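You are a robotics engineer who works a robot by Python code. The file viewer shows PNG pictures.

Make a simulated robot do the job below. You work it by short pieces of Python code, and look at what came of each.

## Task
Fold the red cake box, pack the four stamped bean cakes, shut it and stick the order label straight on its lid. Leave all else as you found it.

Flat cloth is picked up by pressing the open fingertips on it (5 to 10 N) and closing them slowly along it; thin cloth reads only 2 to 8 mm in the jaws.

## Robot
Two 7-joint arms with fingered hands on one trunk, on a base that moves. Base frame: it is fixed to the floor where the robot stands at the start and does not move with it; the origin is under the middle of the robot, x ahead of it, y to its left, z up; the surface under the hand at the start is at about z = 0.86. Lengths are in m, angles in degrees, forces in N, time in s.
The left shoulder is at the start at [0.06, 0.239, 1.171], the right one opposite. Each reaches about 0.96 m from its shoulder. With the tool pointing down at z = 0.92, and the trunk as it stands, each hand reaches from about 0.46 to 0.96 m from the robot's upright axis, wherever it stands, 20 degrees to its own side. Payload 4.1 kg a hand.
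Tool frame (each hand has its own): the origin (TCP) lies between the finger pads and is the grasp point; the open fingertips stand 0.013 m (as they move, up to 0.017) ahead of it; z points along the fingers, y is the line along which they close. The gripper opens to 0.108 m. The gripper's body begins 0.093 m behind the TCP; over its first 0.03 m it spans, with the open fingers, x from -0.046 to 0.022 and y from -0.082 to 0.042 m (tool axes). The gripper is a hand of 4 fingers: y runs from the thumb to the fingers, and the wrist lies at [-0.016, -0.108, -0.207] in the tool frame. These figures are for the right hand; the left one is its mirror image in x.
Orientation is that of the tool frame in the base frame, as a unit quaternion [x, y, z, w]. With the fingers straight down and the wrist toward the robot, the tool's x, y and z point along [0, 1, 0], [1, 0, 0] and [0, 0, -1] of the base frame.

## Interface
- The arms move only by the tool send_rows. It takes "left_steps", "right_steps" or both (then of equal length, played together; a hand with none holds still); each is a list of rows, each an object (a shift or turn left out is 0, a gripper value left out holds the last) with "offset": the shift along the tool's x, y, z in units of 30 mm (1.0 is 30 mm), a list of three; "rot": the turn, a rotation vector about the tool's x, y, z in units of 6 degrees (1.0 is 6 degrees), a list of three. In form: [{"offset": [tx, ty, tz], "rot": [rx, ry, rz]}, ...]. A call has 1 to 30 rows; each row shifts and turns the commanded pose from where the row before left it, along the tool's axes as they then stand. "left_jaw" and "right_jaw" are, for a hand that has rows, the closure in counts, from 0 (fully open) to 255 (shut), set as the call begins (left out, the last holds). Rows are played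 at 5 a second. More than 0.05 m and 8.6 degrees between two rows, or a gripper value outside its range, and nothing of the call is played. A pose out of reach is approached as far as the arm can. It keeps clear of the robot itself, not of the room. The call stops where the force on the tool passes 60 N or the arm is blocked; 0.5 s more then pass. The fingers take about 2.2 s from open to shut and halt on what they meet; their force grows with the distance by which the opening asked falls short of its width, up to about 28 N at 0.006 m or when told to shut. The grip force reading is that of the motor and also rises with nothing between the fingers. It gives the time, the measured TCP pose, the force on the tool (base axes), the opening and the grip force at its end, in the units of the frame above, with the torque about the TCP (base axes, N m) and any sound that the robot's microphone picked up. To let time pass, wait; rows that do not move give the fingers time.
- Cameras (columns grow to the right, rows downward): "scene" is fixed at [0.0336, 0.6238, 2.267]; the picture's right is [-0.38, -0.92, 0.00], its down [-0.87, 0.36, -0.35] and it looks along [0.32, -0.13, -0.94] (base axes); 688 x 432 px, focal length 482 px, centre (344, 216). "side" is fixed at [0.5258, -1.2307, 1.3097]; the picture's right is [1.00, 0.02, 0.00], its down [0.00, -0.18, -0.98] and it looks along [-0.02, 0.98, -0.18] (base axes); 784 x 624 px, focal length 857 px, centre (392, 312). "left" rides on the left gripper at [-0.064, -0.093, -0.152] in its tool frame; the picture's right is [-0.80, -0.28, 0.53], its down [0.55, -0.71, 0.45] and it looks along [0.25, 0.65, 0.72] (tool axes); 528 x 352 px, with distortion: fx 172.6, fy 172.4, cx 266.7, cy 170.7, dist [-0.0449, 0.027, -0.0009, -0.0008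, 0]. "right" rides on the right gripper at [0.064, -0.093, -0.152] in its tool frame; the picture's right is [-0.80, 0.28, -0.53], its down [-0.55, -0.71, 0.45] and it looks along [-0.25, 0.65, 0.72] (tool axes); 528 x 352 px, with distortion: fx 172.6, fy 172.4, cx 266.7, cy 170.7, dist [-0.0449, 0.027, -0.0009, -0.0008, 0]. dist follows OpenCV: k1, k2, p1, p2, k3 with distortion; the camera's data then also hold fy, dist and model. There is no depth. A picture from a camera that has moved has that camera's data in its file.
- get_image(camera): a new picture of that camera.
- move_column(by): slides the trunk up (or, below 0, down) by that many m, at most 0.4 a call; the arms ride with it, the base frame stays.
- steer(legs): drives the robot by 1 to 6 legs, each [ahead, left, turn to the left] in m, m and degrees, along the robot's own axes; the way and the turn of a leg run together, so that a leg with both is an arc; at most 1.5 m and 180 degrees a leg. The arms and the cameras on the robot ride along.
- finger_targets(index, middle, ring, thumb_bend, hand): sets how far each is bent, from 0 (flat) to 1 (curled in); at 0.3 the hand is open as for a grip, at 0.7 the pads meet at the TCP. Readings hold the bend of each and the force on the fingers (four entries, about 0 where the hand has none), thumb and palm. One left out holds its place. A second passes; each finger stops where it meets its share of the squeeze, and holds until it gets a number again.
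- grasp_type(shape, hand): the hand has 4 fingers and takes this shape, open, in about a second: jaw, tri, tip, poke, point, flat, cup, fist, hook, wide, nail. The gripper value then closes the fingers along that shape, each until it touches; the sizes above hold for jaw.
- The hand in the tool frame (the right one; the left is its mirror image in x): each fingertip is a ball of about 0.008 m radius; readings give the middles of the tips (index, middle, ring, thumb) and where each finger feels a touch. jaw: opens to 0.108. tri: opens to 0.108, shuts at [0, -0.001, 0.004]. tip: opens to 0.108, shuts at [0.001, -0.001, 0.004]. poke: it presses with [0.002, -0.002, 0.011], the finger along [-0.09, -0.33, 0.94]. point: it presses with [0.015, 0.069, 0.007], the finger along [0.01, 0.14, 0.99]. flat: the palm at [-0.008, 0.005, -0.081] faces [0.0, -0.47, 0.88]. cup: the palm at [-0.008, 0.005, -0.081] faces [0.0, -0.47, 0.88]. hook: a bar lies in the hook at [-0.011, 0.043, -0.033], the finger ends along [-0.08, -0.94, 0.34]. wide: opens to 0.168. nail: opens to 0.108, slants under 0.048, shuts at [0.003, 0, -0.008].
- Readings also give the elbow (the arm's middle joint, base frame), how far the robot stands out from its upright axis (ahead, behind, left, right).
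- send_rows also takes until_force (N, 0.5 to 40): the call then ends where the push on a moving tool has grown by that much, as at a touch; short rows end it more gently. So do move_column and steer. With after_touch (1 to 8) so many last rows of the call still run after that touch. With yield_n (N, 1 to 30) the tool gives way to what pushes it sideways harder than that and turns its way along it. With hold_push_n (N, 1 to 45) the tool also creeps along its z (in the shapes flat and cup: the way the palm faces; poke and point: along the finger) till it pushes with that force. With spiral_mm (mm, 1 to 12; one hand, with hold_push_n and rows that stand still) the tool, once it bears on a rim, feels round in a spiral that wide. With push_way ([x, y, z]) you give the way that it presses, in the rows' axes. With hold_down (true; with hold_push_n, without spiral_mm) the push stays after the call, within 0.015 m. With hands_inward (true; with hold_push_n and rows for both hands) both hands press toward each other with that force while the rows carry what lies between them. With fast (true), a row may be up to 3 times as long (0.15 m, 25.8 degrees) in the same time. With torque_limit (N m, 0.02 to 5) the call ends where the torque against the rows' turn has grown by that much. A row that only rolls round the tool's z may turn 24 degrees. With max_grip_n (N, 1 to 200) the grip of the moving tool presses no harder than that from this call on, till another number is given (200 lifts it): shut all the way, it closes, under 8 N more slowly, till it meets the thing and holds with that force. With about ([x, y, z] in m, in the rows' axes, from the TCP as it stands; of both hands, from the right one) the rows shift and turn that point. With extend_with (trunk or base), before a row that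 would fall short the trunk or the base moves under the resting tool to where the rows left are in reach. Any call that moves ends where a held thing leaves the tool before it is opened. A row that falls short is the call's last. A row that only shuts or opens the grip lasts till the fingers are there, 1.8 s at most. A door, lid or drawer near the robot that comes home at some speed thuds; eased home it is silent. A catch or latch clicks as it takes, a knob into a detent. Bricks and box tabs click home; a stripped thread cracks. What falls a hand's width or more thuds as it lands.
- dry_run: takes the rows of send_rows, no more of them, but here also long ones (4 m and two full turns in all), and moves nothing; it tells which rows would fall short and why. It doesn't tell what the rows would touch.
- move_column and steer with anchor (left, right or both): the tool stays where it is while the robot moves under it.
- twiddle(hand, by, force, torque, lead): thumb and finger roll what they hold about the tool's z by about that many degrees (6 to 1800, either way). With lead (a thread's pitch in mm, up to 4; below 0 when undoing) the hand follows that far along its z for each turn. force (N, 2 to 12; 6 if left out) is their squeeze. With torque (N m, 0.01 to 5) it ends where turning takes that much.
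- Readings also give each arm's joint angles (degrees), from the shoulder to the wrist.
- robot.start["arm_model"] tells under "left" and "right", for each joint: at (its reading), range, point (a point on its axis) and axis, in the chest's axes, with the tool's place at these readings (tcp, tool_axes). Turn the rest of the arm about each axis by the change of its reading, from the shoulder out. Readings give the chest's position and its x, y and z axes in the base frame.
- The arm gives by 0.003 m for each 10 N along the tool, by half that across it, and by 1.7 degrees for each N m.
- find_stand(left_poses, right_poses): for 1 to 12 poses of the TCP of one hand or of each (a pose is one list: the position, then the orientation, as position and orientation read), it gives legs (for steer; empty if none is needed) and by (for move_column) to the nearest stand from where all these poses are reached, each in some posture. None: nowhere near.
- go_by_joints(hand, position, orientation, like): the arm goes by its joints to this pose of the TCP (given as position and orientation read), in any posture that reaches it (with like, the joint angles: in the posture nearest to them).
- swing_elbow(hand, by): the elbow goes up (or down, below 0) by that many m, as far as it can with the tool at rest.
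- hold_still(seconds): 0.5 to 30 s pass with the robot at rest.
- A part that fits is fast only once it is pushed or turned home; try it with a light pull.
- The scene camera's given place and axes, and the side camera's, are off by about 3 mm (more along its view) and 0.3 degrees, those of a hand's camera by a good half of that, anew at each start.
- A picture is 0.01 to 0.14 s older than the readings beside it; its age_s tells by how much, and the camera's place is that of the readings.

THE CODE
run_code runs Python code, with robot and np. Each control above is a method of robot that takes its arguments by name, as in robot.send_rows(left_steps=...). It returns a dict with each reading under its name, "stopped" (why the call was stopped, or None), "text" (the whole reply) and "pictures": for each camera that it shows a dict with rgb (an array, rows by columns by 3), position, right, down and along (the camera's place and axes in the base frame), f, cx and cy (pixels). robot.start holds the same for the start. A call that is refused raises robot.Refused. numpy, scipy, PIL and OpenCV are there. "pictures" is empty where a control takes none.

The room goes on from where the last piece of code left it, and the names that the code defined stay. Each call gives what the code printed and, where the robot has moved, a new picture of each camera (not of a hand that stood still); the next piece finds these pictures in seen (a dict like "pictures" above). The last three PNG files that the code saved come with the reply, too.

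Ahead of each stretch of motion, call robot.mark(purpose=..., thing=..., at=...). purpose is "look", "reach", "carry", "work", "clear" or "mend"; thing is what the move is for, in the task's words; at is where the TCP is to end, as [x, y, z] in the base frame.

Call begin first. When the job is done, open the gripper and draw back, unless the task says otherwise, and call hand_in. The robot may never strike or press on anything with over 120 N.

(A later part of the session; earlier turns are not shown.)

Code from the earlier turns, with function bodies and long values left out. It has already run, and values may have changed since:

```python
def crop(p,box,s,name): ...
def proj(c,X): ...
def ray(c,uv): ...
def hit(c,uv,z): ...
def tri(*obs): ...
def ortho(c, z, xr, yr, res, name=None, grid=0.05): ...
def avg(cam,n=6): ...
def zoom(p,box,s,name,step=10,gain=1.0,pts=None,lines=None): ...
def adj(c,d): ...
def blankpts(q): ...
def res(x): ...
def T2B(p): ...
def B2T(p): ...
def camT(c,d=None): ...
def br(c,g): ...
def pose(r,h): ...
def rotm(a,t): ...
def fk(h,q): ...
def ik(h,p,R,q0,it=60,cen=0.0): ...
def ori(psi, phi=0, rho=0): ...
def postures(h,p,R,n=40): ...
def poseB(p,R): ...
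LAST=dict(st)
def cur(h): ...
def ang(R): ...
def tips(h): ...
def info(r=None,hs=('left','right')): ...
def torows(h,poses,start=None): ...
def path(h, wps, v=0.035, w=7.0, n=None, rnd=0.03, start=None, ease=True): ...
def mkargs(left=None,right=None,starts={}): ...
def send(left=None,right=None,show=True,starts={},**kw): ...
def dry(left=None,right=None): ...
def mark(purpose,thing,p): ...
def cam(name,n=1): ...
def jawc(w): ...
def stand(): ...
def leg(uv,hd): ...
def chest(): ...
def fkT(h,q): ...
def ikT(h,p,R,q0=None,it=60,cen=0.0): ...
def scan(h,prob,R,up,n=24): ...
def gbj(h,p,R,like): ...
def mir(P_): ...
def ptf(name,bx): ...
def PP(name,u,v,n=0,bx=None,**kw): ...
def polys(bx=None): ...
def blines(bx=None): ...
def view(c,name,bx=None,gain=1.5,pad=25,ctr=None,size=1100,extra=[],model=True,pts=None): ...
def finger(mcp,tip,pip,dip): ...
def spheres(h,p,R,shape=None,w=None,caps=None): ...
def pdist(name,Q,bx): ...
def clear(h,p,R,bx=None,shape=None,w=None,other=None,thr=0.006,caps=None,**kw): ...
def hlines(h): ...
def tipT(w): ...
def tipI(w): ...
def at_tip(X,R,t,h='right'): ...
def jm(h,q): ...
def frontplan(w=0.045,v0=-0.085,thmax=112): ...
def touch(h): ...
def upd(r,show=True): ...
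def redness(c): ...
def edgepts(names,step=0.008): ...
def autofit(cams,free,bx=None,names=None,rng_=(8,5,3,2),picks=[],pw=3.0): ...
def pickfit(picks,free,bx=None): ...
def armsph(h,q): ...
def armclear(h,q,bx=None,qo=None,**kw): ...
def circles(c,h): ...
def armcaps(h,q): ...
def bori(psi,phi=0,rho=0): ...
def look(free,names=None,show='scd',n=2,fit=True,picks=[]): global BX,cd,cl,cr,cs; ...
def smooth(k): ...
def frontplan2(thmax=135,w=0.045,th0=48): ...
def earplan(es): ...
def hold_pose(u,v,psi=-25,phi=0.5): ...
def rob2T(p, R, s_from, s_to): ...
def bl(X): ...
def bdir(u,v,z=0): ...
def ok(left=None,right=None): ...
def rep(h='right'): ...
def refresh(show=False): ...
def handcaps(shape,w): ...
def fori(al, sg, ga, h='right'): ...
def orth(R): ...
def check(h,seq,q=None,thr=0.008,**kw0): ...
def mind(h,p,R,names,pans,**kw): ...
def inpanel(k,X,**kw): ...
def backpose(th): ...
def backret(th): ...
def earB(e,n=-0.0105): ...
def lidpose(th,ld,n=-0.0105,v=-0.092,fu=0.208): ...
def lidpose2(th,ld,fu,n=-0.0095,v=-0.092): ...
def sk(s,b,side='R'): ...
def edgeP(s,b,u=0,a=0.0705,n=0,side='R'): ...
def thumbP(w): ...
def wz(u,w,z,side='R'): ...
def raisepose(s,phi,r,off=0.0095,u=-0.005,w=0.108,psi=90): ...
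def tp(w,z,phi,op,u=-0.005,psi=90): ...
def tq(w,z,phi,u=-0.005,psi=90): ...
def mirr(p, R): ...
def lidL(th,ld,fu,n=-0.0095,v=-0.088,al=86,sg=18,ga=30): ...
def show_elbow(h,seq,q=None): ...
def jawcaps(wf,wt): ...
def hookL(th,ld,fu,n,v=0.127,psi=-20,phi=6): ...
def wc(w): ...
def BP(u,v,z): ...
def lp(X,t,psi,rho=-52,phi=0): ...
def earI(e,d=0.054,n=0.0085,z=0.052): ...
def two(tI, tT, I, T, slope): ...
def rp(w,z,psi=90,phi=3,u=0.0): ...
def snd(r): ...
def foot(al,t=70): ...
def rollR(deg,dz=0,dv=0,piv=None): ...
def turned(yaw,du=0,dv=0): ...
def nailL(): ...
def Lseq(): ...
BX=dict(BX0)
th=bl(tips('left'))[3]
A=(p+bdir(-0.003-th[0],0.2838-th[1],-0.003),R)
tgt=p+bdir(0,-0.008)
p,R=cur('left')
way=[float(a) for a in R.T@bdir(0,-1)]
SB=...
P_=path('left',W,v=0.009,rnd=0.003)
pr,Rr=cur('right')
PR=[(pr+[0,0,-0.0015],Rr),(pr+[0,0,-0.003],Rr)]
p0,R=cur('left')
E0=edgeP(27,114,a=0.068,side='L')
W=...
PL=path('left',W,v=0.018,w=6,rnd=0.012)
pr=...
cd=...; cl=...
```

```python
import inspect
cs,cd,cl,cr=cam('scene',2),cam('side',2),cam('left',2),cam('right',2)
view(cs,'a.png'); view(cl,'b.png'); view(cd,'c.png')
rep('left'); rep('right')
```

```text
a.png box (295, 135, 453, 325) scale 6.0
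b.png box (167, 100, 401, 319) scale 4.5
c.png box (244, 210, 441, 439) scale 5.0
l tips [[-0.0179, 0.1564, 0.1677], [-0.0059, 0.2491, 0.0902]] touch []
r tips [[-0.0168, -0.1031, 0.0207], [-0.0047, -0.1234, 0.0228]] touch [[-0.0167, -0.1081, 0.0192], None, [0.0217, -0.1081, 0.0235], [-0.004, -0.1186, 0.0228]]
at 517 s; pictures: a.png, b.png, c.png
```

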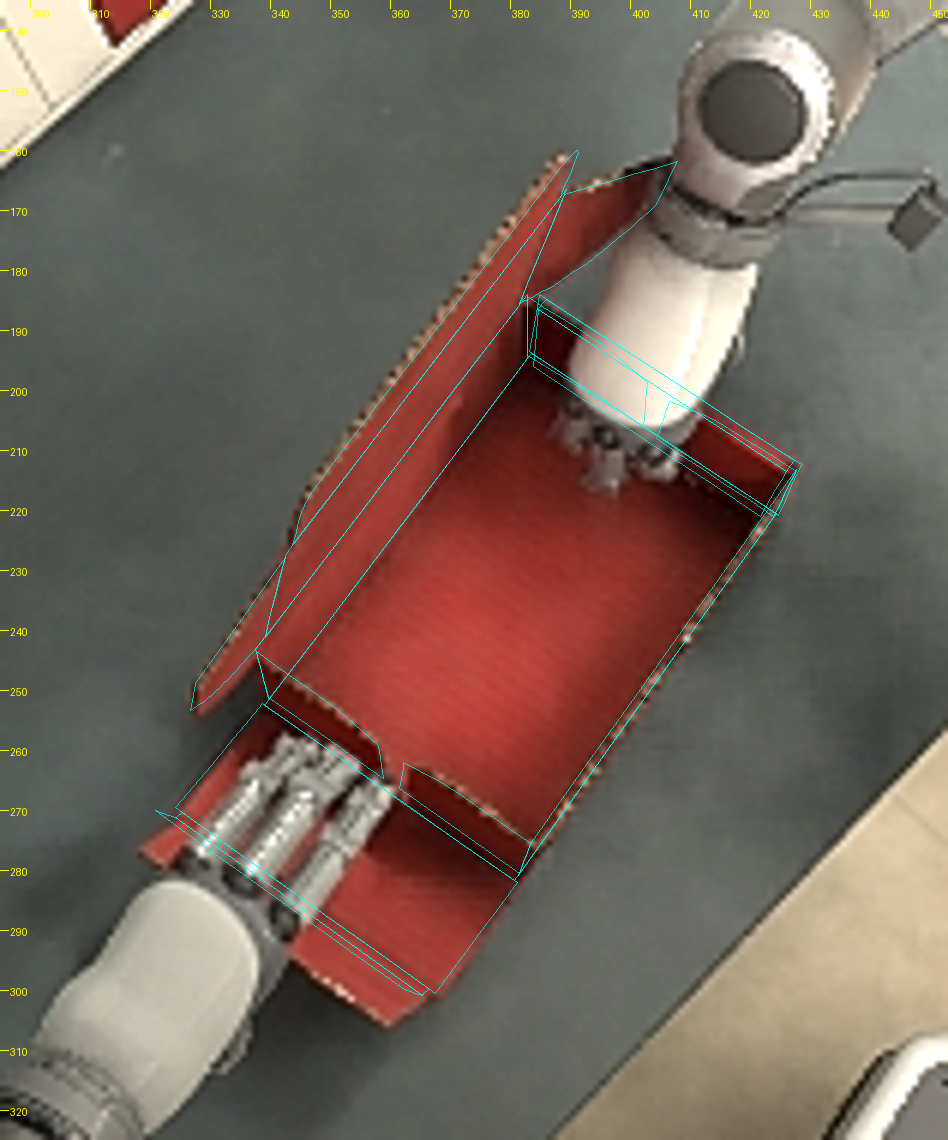

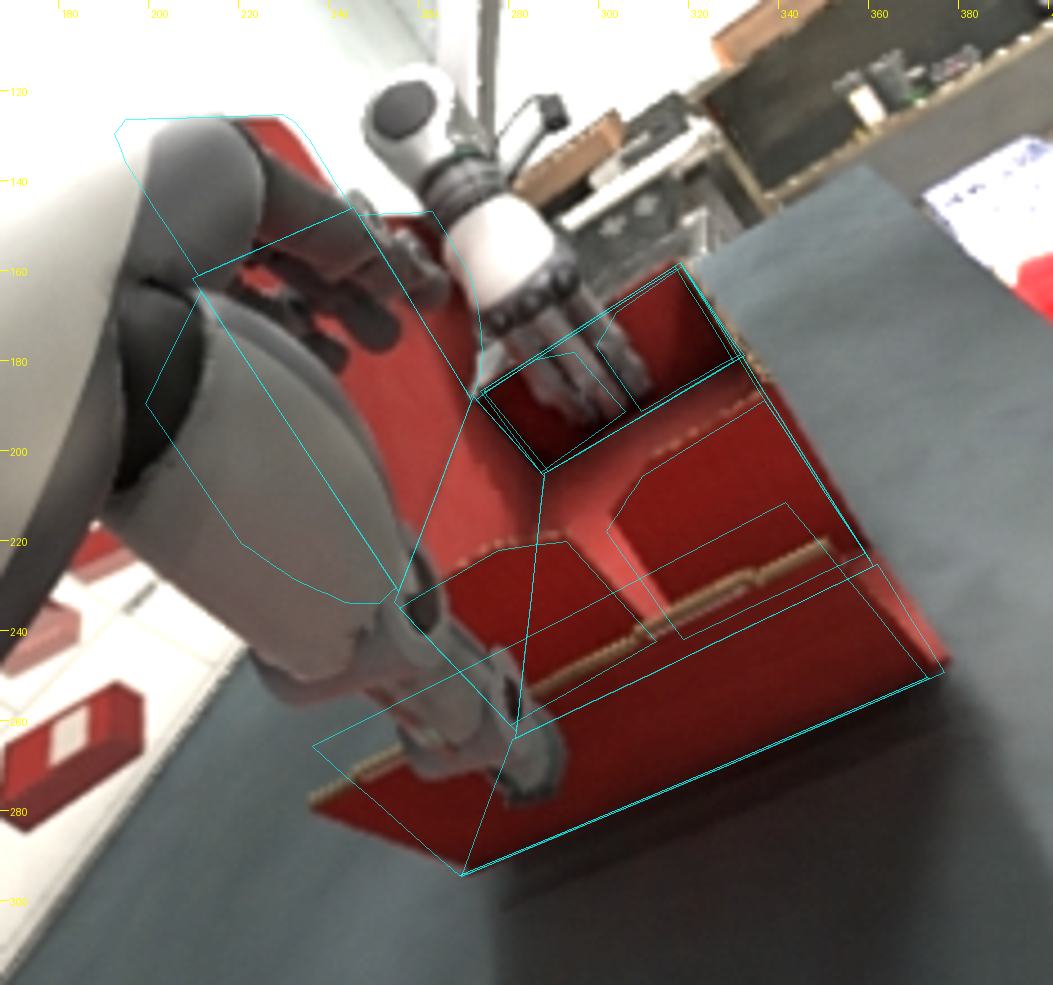

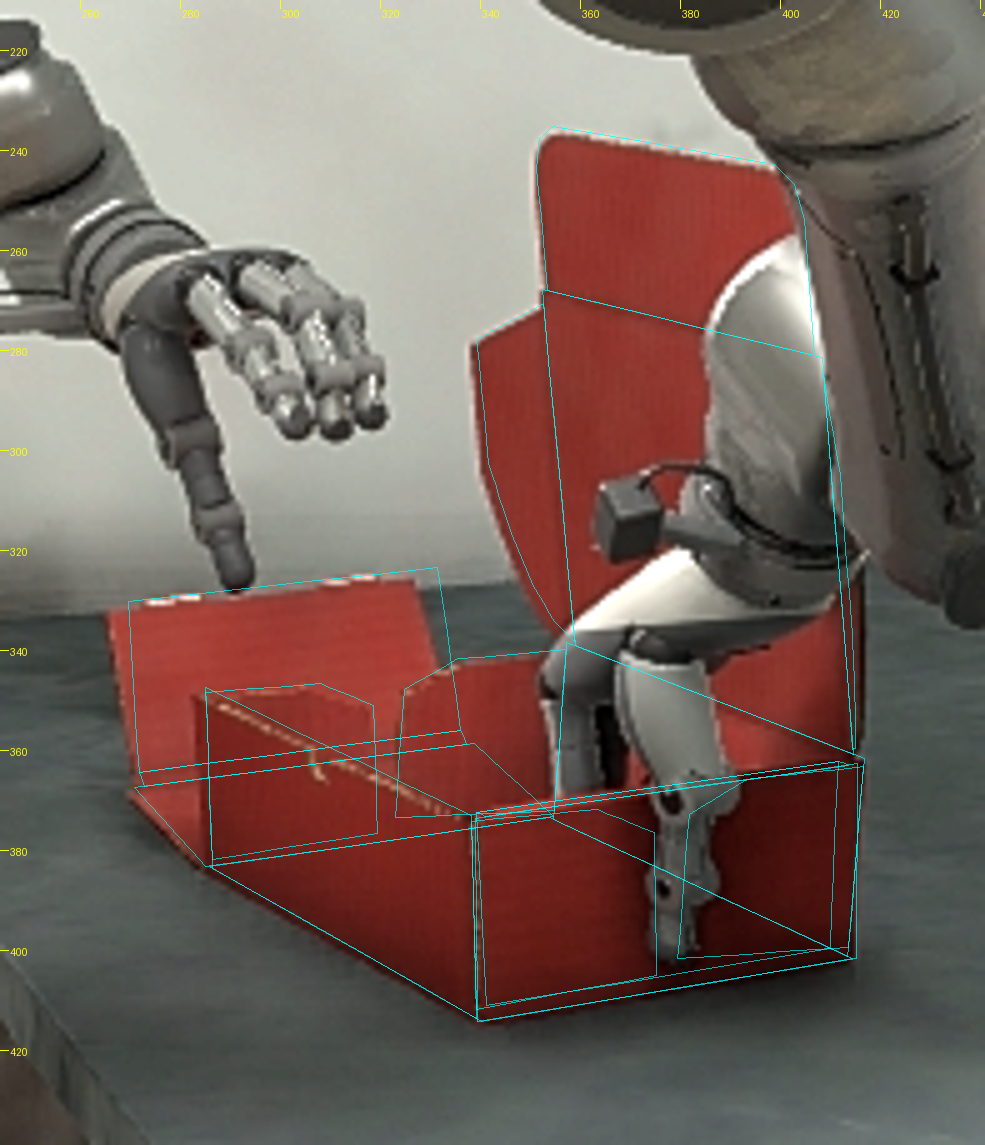

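```python
BX.update(sk(12,54,'L'))
b=autofit([cl],['u','v','yaw','sL','iL'],names=['base','sL','tL','iL','front','eFL','eBL'])
b2=autofit([cs,cd,cl,cr],['u','v','yaw','sL','iL','front','back'],names=['base','sL','tL','iL','front','eFL','eBL','lid','flap','sR'])
view(cl,'b.png',bx=b); view(cs,'a.png',bx=b)
import linecache
ks=[k for k in linecache.cache if k.startswith('code')]
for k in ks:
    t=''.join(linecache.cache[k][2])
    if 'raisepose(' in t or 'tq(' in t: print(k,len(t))
```

```text
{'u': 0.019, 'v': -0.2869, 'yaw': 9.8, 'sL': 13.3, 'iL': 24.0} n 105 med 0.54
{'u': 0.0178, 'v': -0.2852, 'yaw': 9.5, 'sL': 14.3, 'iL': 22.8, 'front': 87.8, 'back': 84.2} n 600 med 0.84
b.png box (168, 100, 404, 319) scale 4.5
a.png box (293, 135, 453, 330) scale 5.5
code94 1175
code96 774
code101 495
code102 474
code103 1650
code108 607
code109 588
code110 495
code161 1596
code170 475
at 517 s; pictures: b.png, a.png
```

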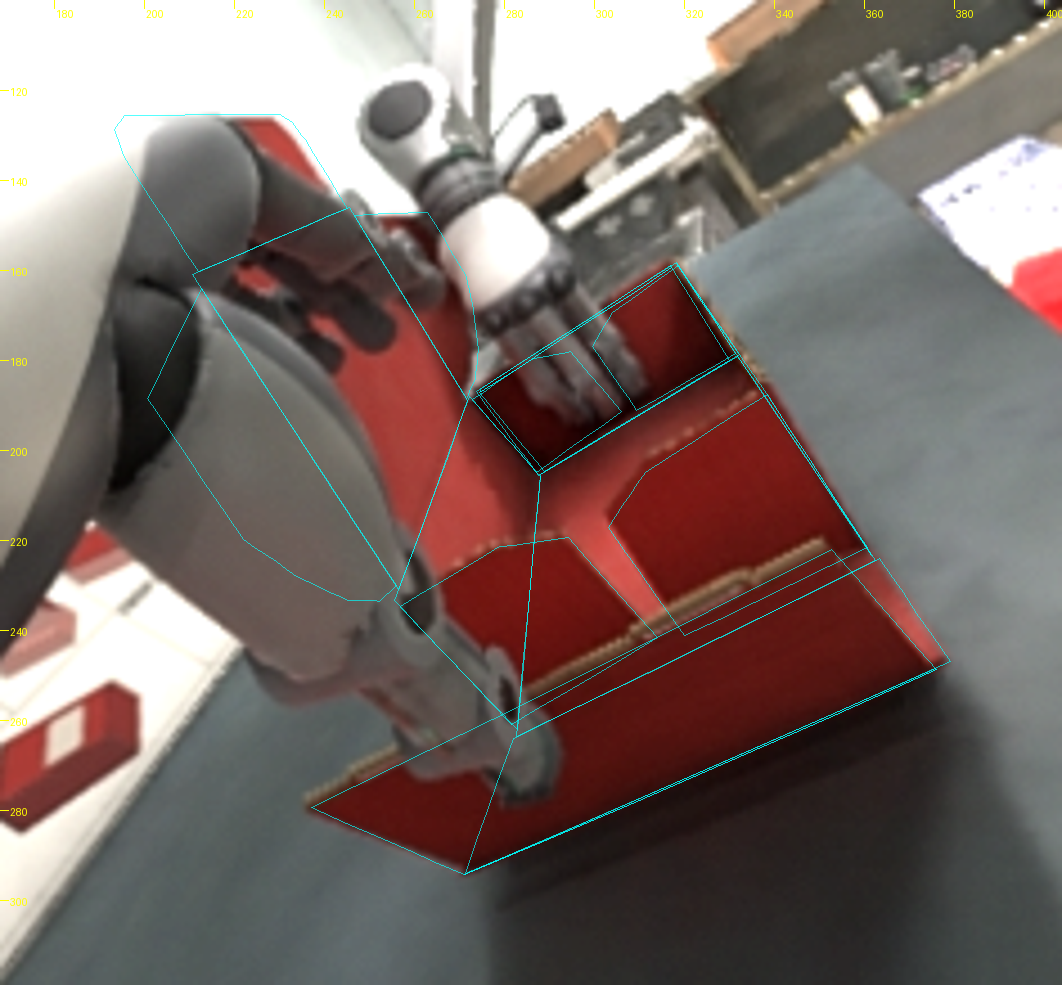

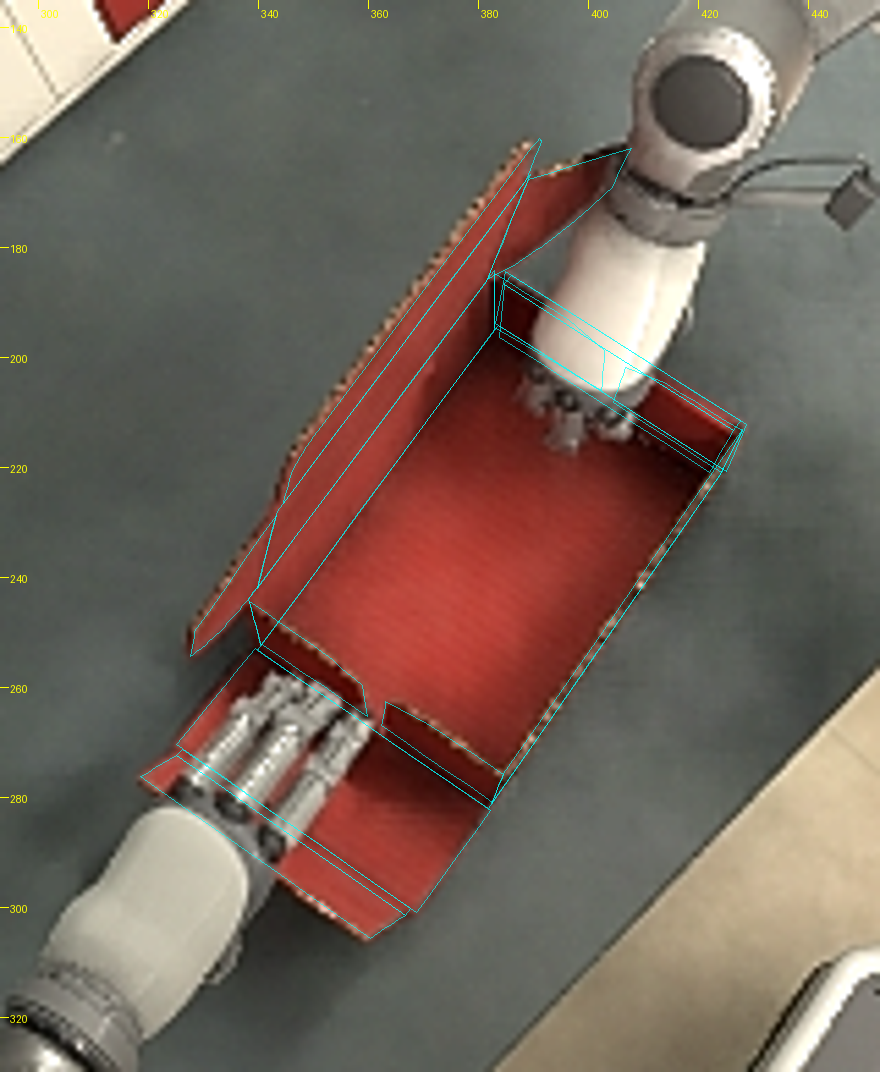

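```python
BX.update(u=0.0187,v=-0.2863,yaw=9.6,front=88,back=84.5); BX.update(sk(13.3,50,'L'))
seq=[]
for s,phi,r,off in [(13,43,0.0795,0.0087),(25,44,0.0750,0.0105),(38,46,0.0705,0.0110),(52,47,0.066,0.0103),(66,49,0.062,0.0097),(80,51,0.059,0.0095),(91,52,0.058,0.0095)]:
    seq.append(((s,phi),mirr(*raisepose(s,phi,r,off)),dict(sk(s,50,'L'))))
pre=mirr(*at_tip(wz(-0.005,-0.099,0.0105),bori(90,43),thumbP(0.108)))
up=mirr(*at_tip(wz(-0.005,-0.127,0.050),bori(90,43),thumbP(0.108)))
q=check('left',[('up',up,{}),('pre',pre,{})]+seq,shape='jaw',w=0.108,thr=0.012)
P1=path('left',[up,pre],v=0.016,rnd=0.015)
for pr in P1: print(clear('left',*pr,thr=0.014,shape='jaw',w=0.108))
P2=path('left',[s[1] for s in seq],v=0.008,w=3,rnd=0.004,start=pre); print(len(P1),len(P2),ok(left=P1+P2))
show_elbow('left',seq)
```

```text
up | other m3-palm 204 || j6:40  [ 23  41 -10  95 120 -75 -68] arm: table 117 box 164(iL) other 353 wall 133
pre t1-iL 6, t2-iL 10, t3-table 4, | other m3-m1 172 || j6:41  [ 22  37 -13  93 117 -74 -71] arm: table 78 box 126(iL) other 353 wall 153
(13, 43) t2-sL 8, t3-sL 1, t2-tL 1, t3-tL -2, t1-iL -12, t2-iL -8, t3-iL -5, t3-table 3, | other m3-m1 153 || j6:43  [ 23  36 -14  94 115 -72 -70] arm: table 77 box 106(iL) other 353 wall 161
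(25, 44) t2-sL 6, t3-sL -0, t2-tL -1, t3-tL -3, t1-iL -1, t2-iL -4, t3-iL -3, | other m3-m1 149 || j6:44  [ 23  36 -14  95 116 -71 -69] arm: table 86 box 118(iL) other 353 wall 161
(38, 46) t2-sL 4, t3-sL -1, t2-tL -2, t3-tL -2, t1-iL 10, t2-iL -2, t3-iL -2, | other m3-palm 144 || j6:44  [ 23  35 -13  96 117 -71 -68] arm: table 93 box 136(iL) other 353 wall 163
(52, 47) t2-sL 2, t3-sL -0, t2-tL -1, t3-tL -1, t2-iL -1, t3-iL 1, | other m3-palm 133 || j6:46  [ 23  35 -14  97 117 -69 -67] arm: table 101 box 147(wL) other 353 wall 167
(66, 49) t2-sL 2, t3-sL 1, t2-tL 2, t3-tL 1, t2-iL 2, t3-iL 4, | other m3-palm 123 || j4:46  [ 24  33 -14  98 117 -68 -66] arm: table 101 box 136(wL) other 353 wall 174
(80, 51) t2-sL 5, t3-sL 1, t2-tL 5, t3-tL 5, t2-iL 7, t3-iL 9, | other m3-palm 114 || j4:46  [ 24  32 -14  98 117 -68 -66] arm: table 98 box 126(wL) other 343 wall 182
(91, 52) t3-eFL 3, t3-eBL 9, t2-sL 9, t3-sL 1, t2-tL 9, t3-tL 7, t2-iL 12, | other m3-palm 106 || j4:46  [ 24  31 -14  98 117 -67 -66] arm: table 96 box 117(wL) other 334 wall 187
t3-iL 13, | other m3-palm 210
| other m3-palm 207
| other m3-palm 203
| other m3-palm 197
t1-iL 10, t2-iL 13, | other m3-m1 187
t1-iL 7, t2-iL 11, t3-iL 14, t3-table 10, | other m3-m1 177
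t1-iL 6, t2-iL 10, t3-iL 12, t3-table 4, | other m3-m1 172
7 15 True
(13, 43) elb [-0.38  0.12  0.99] wr [-0.04  0.08  0.99] e 0.000
(25, 44) elb [-0.38  0.12  0.99] wr [-0.04  0.08  1.  ] e 0.000
(38, 46) elb [-0.38  0.12  0.99] wr [-0.04  0.07  1.01] e 0.000
(52, 47) elb [-0.37  0.11  0.99] wr [-0.04  0.06  1.02] e 0.000
(66, 49) elb [-0.37  0.11  0.98] wr [-0.03  0.05  1.02] e 0.000
(80, 51) elb [-0.37  0.1   0.98] wr [-0.03  0.04  1.01] e 0.000
(91, 52) elb [-0.37  0.09  0.98] wr [-0.03  0.03  1.01] e 0.000
at 517 s; pictures: scene, side
```

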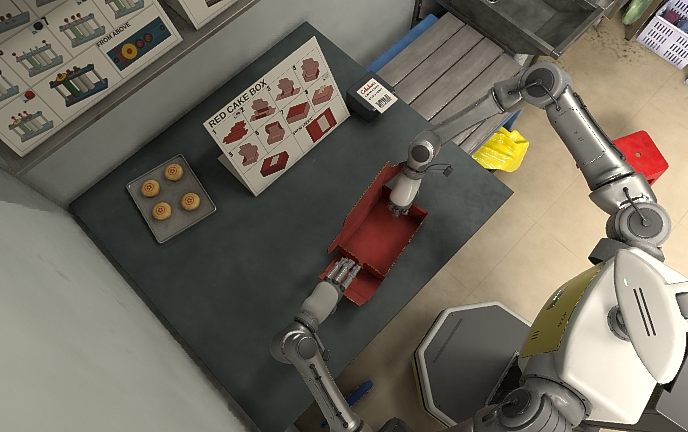

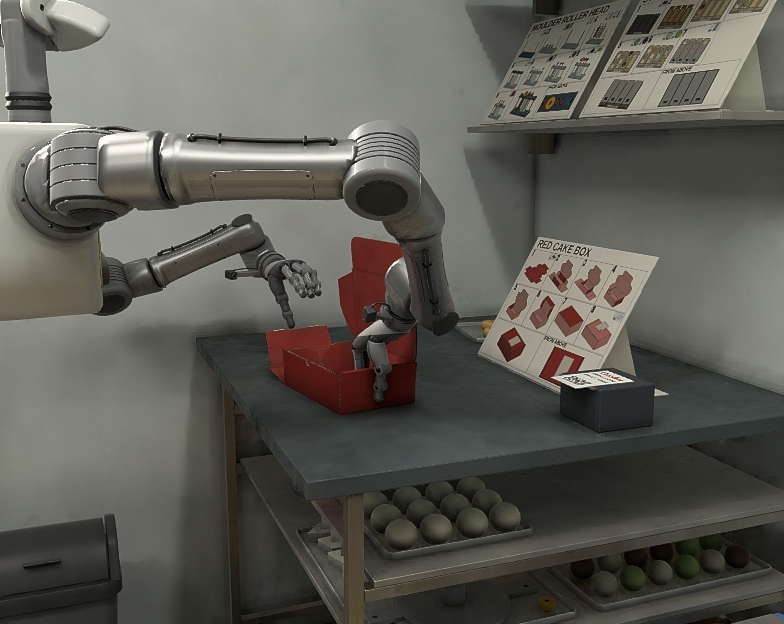

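```python
mark('reach','left side wall of the cake box',pre[0])
r=send(left=P1); rep('left')
mark('work','left side wall of the cake box',seq[-1][1][0])
P2=path('left',[s[1] for s in seq],v=0.008,w=3,rnd=0.004)
r=send(left=P2,until_force=7); rep('left'); rep('right')
BX.update(sk(90,50,'L'))
look([],fit=False)
view(cs,'a.png'); view(cl,'b.png'); view(cd,'c.png')
```

```text
t 518.4 stopped: None
  > left joints allow a turn about the tool's z of: [130.0, -200.0]
l p [-0.0211 -0.1154  0.9163] ang [-80.4  43.2  -0.1] F [-0.3  0.2  0.1] w 0.1048 ff [0.0, 0.0, 0.1, 0.1, 0.0, 0.0] q [ 22  37 -13  93 116 -74 -71] elb [-0.39  0.13  0.99]
r p [ 0.0312 -0.3925  0.8863] ang [103.9  -3.1   0.2] F [ 1.3 -2.5  5.6] w 0.0083 ff [7.0, 0.0, 4.3, 0.0, 13.4, 0.1] q [  83   52 -116   88  -31   32   92] elb [-0.07 -0.72  1.29]
l tips [[-0.0196, 0.1278, 0.0938], [-0.0035, 0.2177, 0.0115]] touch []
t 523.2 stopped: None
  > left joints allow a turn about the tool's z of: [140.0, -200.0]
l p [-0.0071 -0.1986  0.9687] ang [-80.2  51.6   0. ] F [-0.8  2.  -1.4] w 0.1034 ff [0.0, 0.1, 0.0, 0.1, 1.5, 0.0] q [ 23  31 -14  99 116 -66 -66] elb [-0.37  0.09  0.97]
r p [ 0.0313 -0.3926  0.8862] ang [103.8  -3.    0.1] F [ 0.6 -3.   5.9] w 0.0083 ff [7.2, 0.0, 4.2, 0.1, 13.4, 0.0] q [  83   52 -116   88  -31   32   92] elb [-0.07 -0.72  1.29]
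l tips [[-0.0196, 0.0497, 0.1527], [-0.0033, 0.1284, 0.0591]] touch [None, None, None, [-0.0037, 0.1209, 0.0581]]
r tips [[-0.0157, -0.1036, 0.0205], [-0.0038, -0.124, 0.0226]] touch [[-0.0151, -0.109, 0.0195], None, [0.0228, -0.1082, 0.0233], [-0.0031, -0.1185, 0.0222]]
a.png box (302, 134, 453, 307) scale 6.5
b.png box (75, 90, 427, 352) scale 3.0
c.png box (258, 210, 441, 439) scale 5.0
at 523 s; pictures: scene, left, side, a.png, b.png, c.png
```

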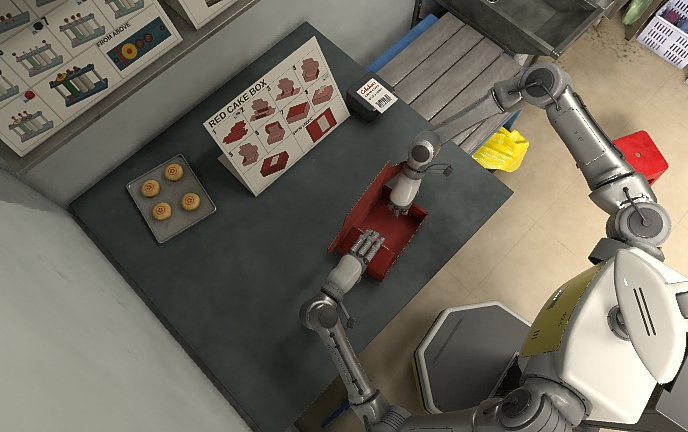

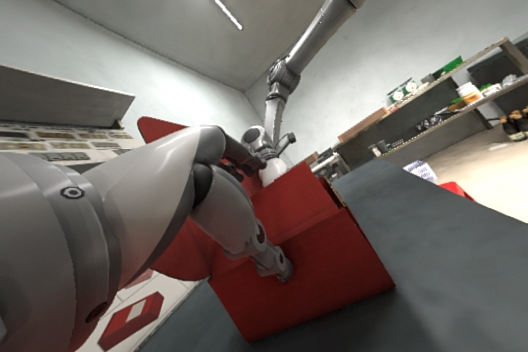

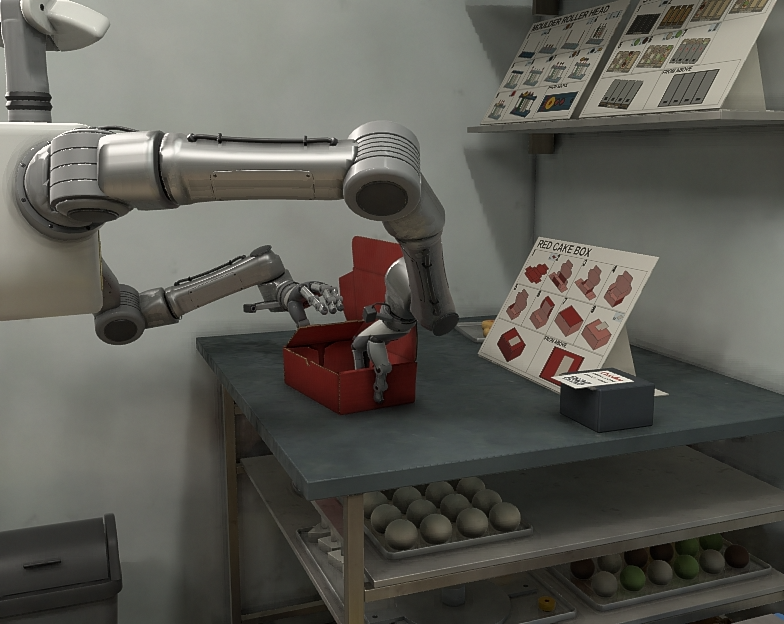

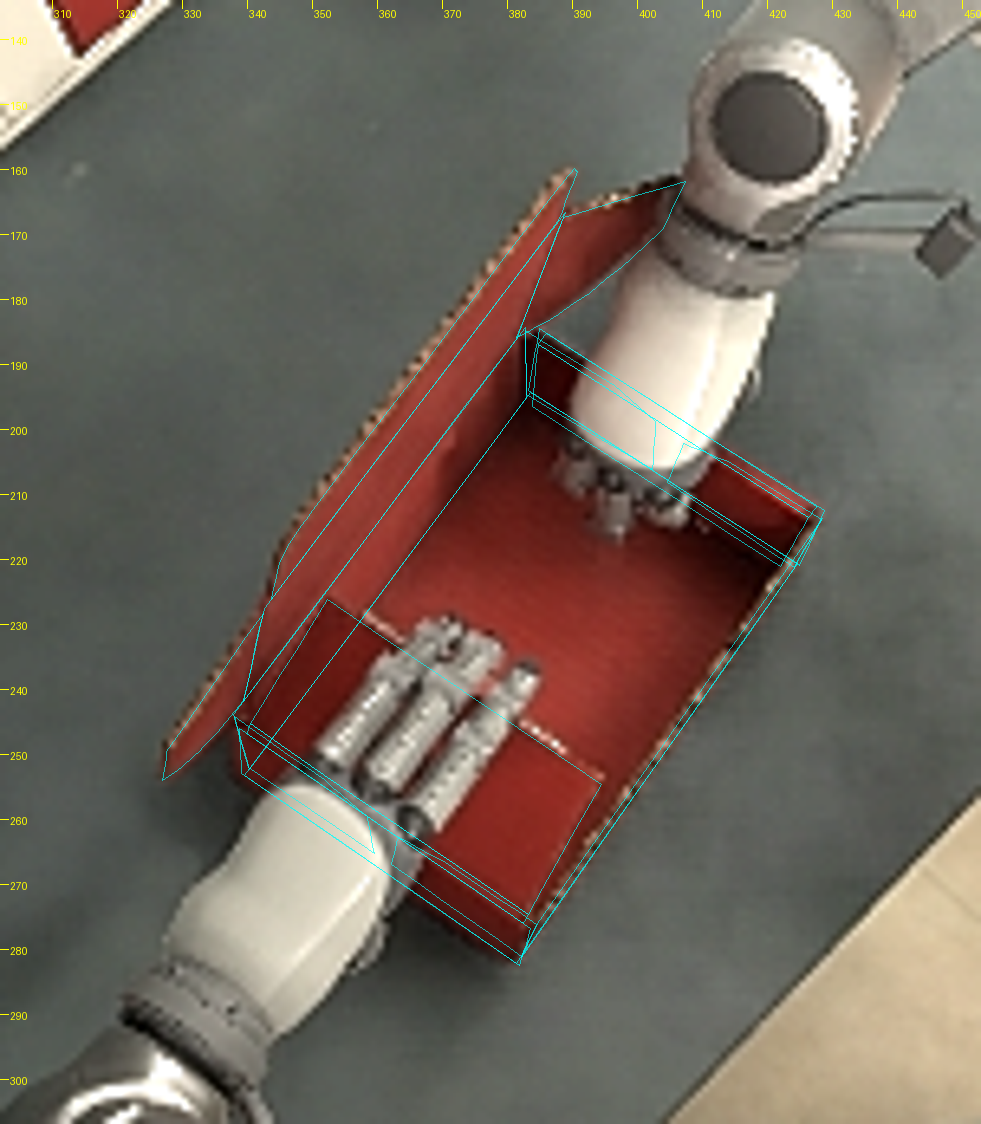

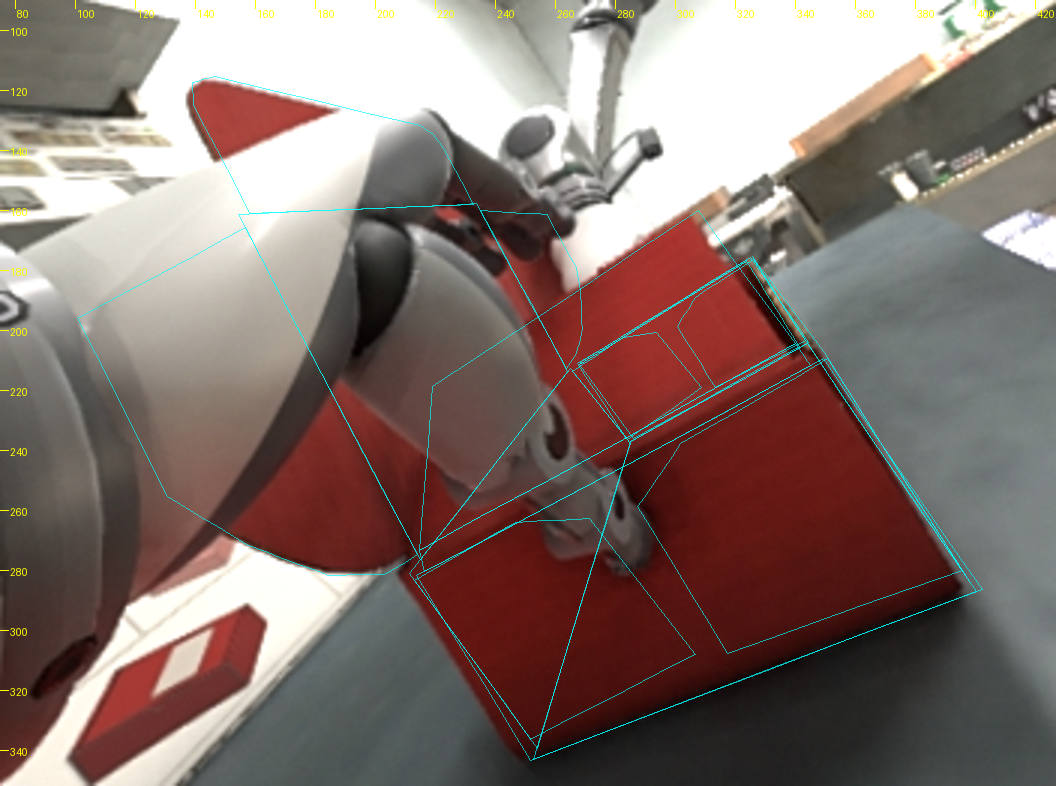

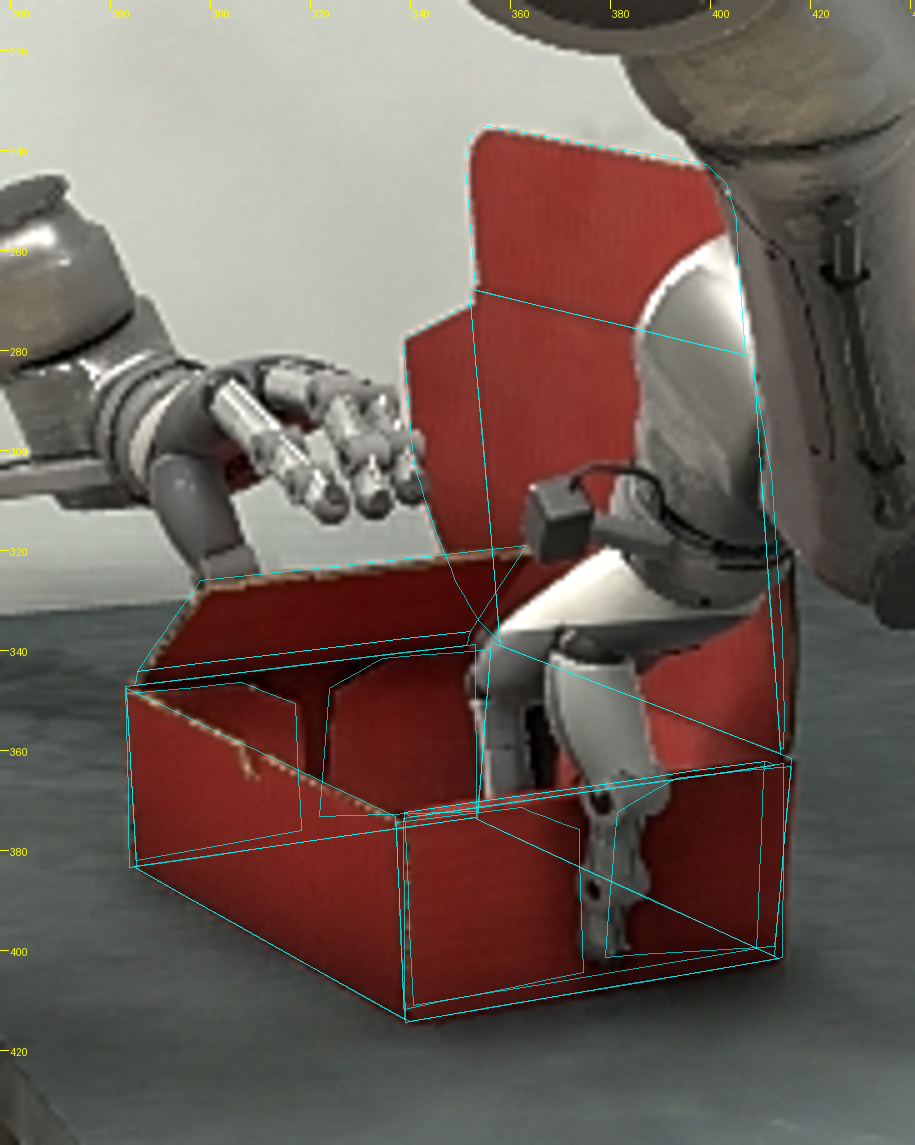

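```python
b=autofit([cl],['u','v','yaw','sL','iL'],names=['sL','tL','iL'])
b2=autofit([cs,cd,cl,cr],['u','v','yaw','sL','iL'],names=['base','sL','tL','iL','front','lid','flap','sR'])
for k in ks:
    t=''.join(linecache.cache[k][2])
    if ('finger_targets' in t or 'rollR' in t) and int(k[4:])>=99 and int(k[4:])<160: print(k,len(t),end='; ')
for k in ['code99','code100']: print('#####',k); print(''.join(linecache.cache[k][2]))
```

```text
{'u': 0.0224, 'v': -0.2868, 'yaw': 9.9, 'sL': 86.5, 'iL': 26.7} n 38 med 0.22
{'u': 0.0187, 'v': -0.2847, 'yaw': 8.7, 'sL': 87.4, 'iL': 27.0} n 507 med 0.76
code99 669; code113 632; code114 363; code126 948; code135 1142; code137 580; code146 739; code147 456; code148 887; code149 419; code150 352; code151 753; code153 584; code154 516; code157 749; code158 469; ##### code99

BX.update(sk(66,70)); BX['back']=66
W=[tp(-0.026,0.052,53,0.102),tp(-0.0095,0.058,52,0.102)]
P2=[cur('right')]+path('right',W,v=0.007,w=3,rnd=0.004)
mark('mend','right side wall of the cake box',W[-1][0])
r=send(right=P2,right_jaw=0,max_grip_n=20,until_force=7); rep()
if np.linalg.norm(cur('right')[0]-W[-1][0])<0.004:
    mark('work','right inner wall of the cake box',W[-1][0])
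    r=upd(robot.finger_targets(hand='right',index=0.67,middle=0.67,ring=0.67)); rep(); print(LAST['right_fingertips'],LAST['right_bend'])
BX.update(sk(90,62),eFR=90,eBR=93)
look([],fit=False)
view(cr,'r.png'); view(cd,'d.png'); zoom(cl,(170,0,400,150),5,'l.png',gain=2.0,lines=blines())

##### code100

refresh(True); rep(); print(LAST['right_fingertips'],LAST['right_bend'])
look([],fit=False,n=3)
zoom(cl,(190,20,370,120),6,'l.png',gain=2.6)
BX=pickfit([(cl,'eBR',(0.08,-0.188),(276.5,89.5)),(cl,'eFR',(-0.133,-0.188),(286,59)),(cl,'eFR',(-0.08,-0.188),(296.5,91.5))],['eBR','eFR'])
at 523 s; pictures: none, as the robot has not moved
```

```python
BX.update(u=0.0205,v=-0.2860,yaw=9.4); BX.update(sk(89,53,'L'))
mark('work','left inner wall of the cake box',mirr(*tq(-0.018,0.037,6))[0])
r=upd(robot.finger_targets(hand='left',index=0.67,middle=0.67,ring=0.67)); rep('left'); print(LAST['left_fingertips'],LAST['left_bend'])
TH_=np.array(LAST['left_fingertips'][3])*[-1,1,1]
W=[mirr(*tq(*a)) for a in [(-0.009,0.057,46),(-0.0095,0.055,34),(-0.010,0.054,19),(-0.010,0.052,10)]]
ft=np.array(LAST['left_fingertips'])
for p,R in W: print(bl(p+ft@R.T).round(4)[[0,1,2]].tolist(), clear('left',p,R,thr=0.004,**sk(90,100,'L')))
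P2=path('left',W,v=0.006,w=2.8,rnd=0.002); print(len(P2),ok(left=P2))
```

```text
t 524.5 stopped: None
l p [-0.0072 -0.1985  0.9687] ang [-80.2  51.6   0. ] F [-1.   1.2 -0.3] w 0.0742 ff [0.4, 0.0, 0.0, 0.1, 1.2, 0.0] q [ 23  31 -14  99 116 -66 -66] elb [-0.37  0.1   0.97]
r p [ 0.0312 -0.3925  0.8862] ang [103.8  -3.    0.1] F [ 0.1 -1.   6. ] w 0.0083 ff [7.3, 0.0, 4.3, 0.0, 13.2, 0.1] q [  83   52 -116   88  -31   32   92] elb [-0.07 -0.72  1.29]
l tips [[-0.0224, 0.07, 0.1228], [-0.006, 0.1289, 0.0581]] touch [None, None, None, [-0.0066, 0.1205, 0.0581]]
[[-0.0095, 0.0252, 0.0065], [0.0089, 0.0303, 0.0063], [0.0286, 0.0251, 0.0023], [0.0073, -0.062, 0.0006]] [0.54, 0.52, 0.57, 0.34]
[[-0.0218, 0.0632, 0.1156], [-0.0034, 0.0598, 0.1194], [0.0163, 0.0663, 0.1185]] t3-eFL -2, t2-sL 3, t3-sL -5, t2-tL 3, t3-tL 1, | other m3-m1 121
[[-0.0218, 0.0529, 0.0989], [-0.0034, 0.0488, 0.1019], [0.0163, 0.0553, 0.1023]] t3-eFL -2, t2-sL -2, t3-sL -5, t2-tL -2, t3-tL -1, t2-iL 3, | other m2-m1 109
[[-0.0218, 0.0446, 0.0768], [-0.0034, 0.0399, 0.0787], [0.0163, 0.0461, 0.0807]] t3-eFL -2, t2-sL -7, t3-sL -5, t2-tL -7, t3-tL -5, i3-iL -2, m3-iL -2, r3-iL 2, t2-iL -2, t3-iL 0, | other m1-palm 89
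[[-0.0218, 0.0421, 0.0613], [-0.0034, 0.0371, 0.0624], [0.0163, 0.0429, 0.0655]] t2-eFL 0, t3-eFL -3, t2-sL -11, t3-sL -9, t2-tL -9, t3-tL -7, i2-iL -0, i3-iL -7, m2-iL 1, m3-iL -9, r2-iL 2, r3-iL -7, t2-iL -6, t3-iL -0, | other m1-m1 78
16 True
at 525 s; pictures: scene, left, side
```

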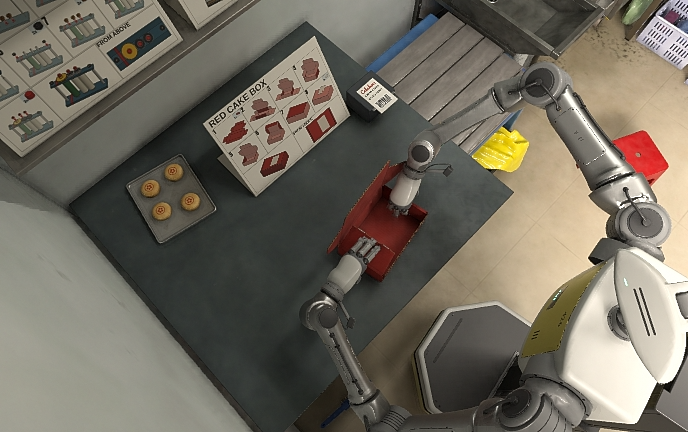

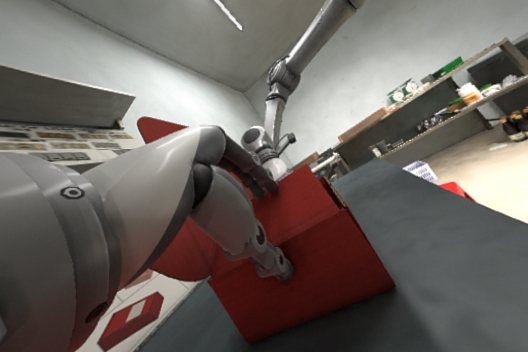

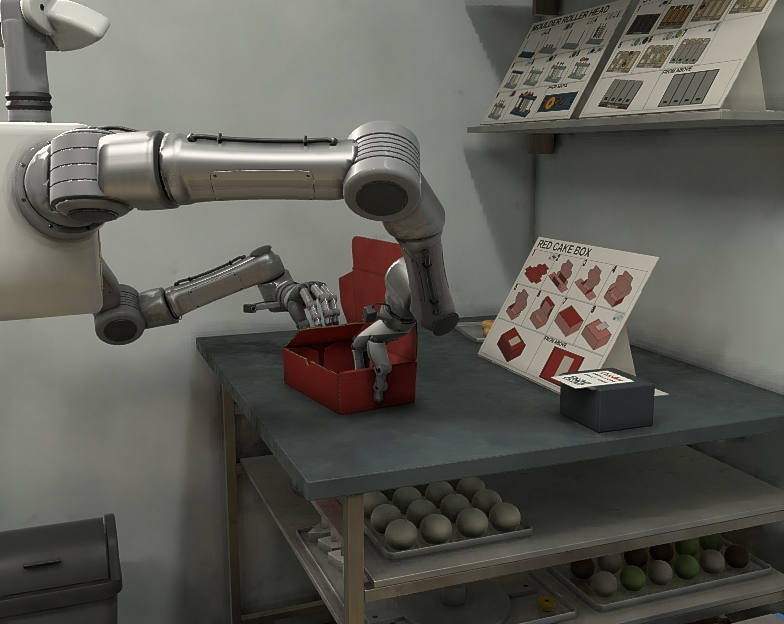

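```python
W=[mirr(*tq(*a)) for a in [(-0.009,0.057,46),(-0.0097,0.055,34),(-0.0103,0.054,26)]]
P2=path('left',W,v=0.006,w=2.8,rnd=0.002)
r=send(left=P2,until_force=7); rep('left'); print(LAST['left_fingertips'],LAST['left_bend'])
BX.update(sk(90,95,'L'))
look([],fit=False)
view(cs,'a.png'); view(cl,'b.png'); view(cd,'c.png')
```

```text
t 527.3 stopped: None
  > left joints allow a turn about the tool's z of: [160.0, -130.0]
l p [-0.006  -0.2138  0.9432] ang [-80.7  26.5   0.1] F [1.1 2.1 0.3] w 0.0585 ff [0.8, 0.0, 0.0, 0.1, 0.6, 0.0] q [ 32  37 -29 108  94 -64 -45] elb [-0.33  0.11  1.02]
r p [ 0.0312 -0.3924  0.8862] ang [103.8  -3.    0.1] F [ 0.5 -1.4  5.7] w 0.0083 ff [7.3, 0.0, 4.4, 0.0, 13.0, 0.0] q [  83   52 -116   88  -31   32   92] elb [-0.07 -0.72  1.29]
l tips [[-0.0222, 0.0642, 0.0823], [-0.0073, 0.1277, 0.0532]] touch [[-0.0279, 0.0585, 0.0754], None, None, [-0.0075, 0.1202, 0.053]]
[[-0.0078, 0.0105, 0.0044], [0.008, 0.0175, 0.0062], [0.0279, 0.0116, 0.0001], [0.0069, -0.0594, 0.0022]] [0.67, 0.61, 0.67, 0.34]
a.png box (301, 134, 453, 307) scale 6.5
b.png box (0, 53, 401, 350) scale 2.5
c.png box (259, 210, 442, 439) scale 5.0
at 527 s; pictures: scene, left, side, a.png, b.png, c.png
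```

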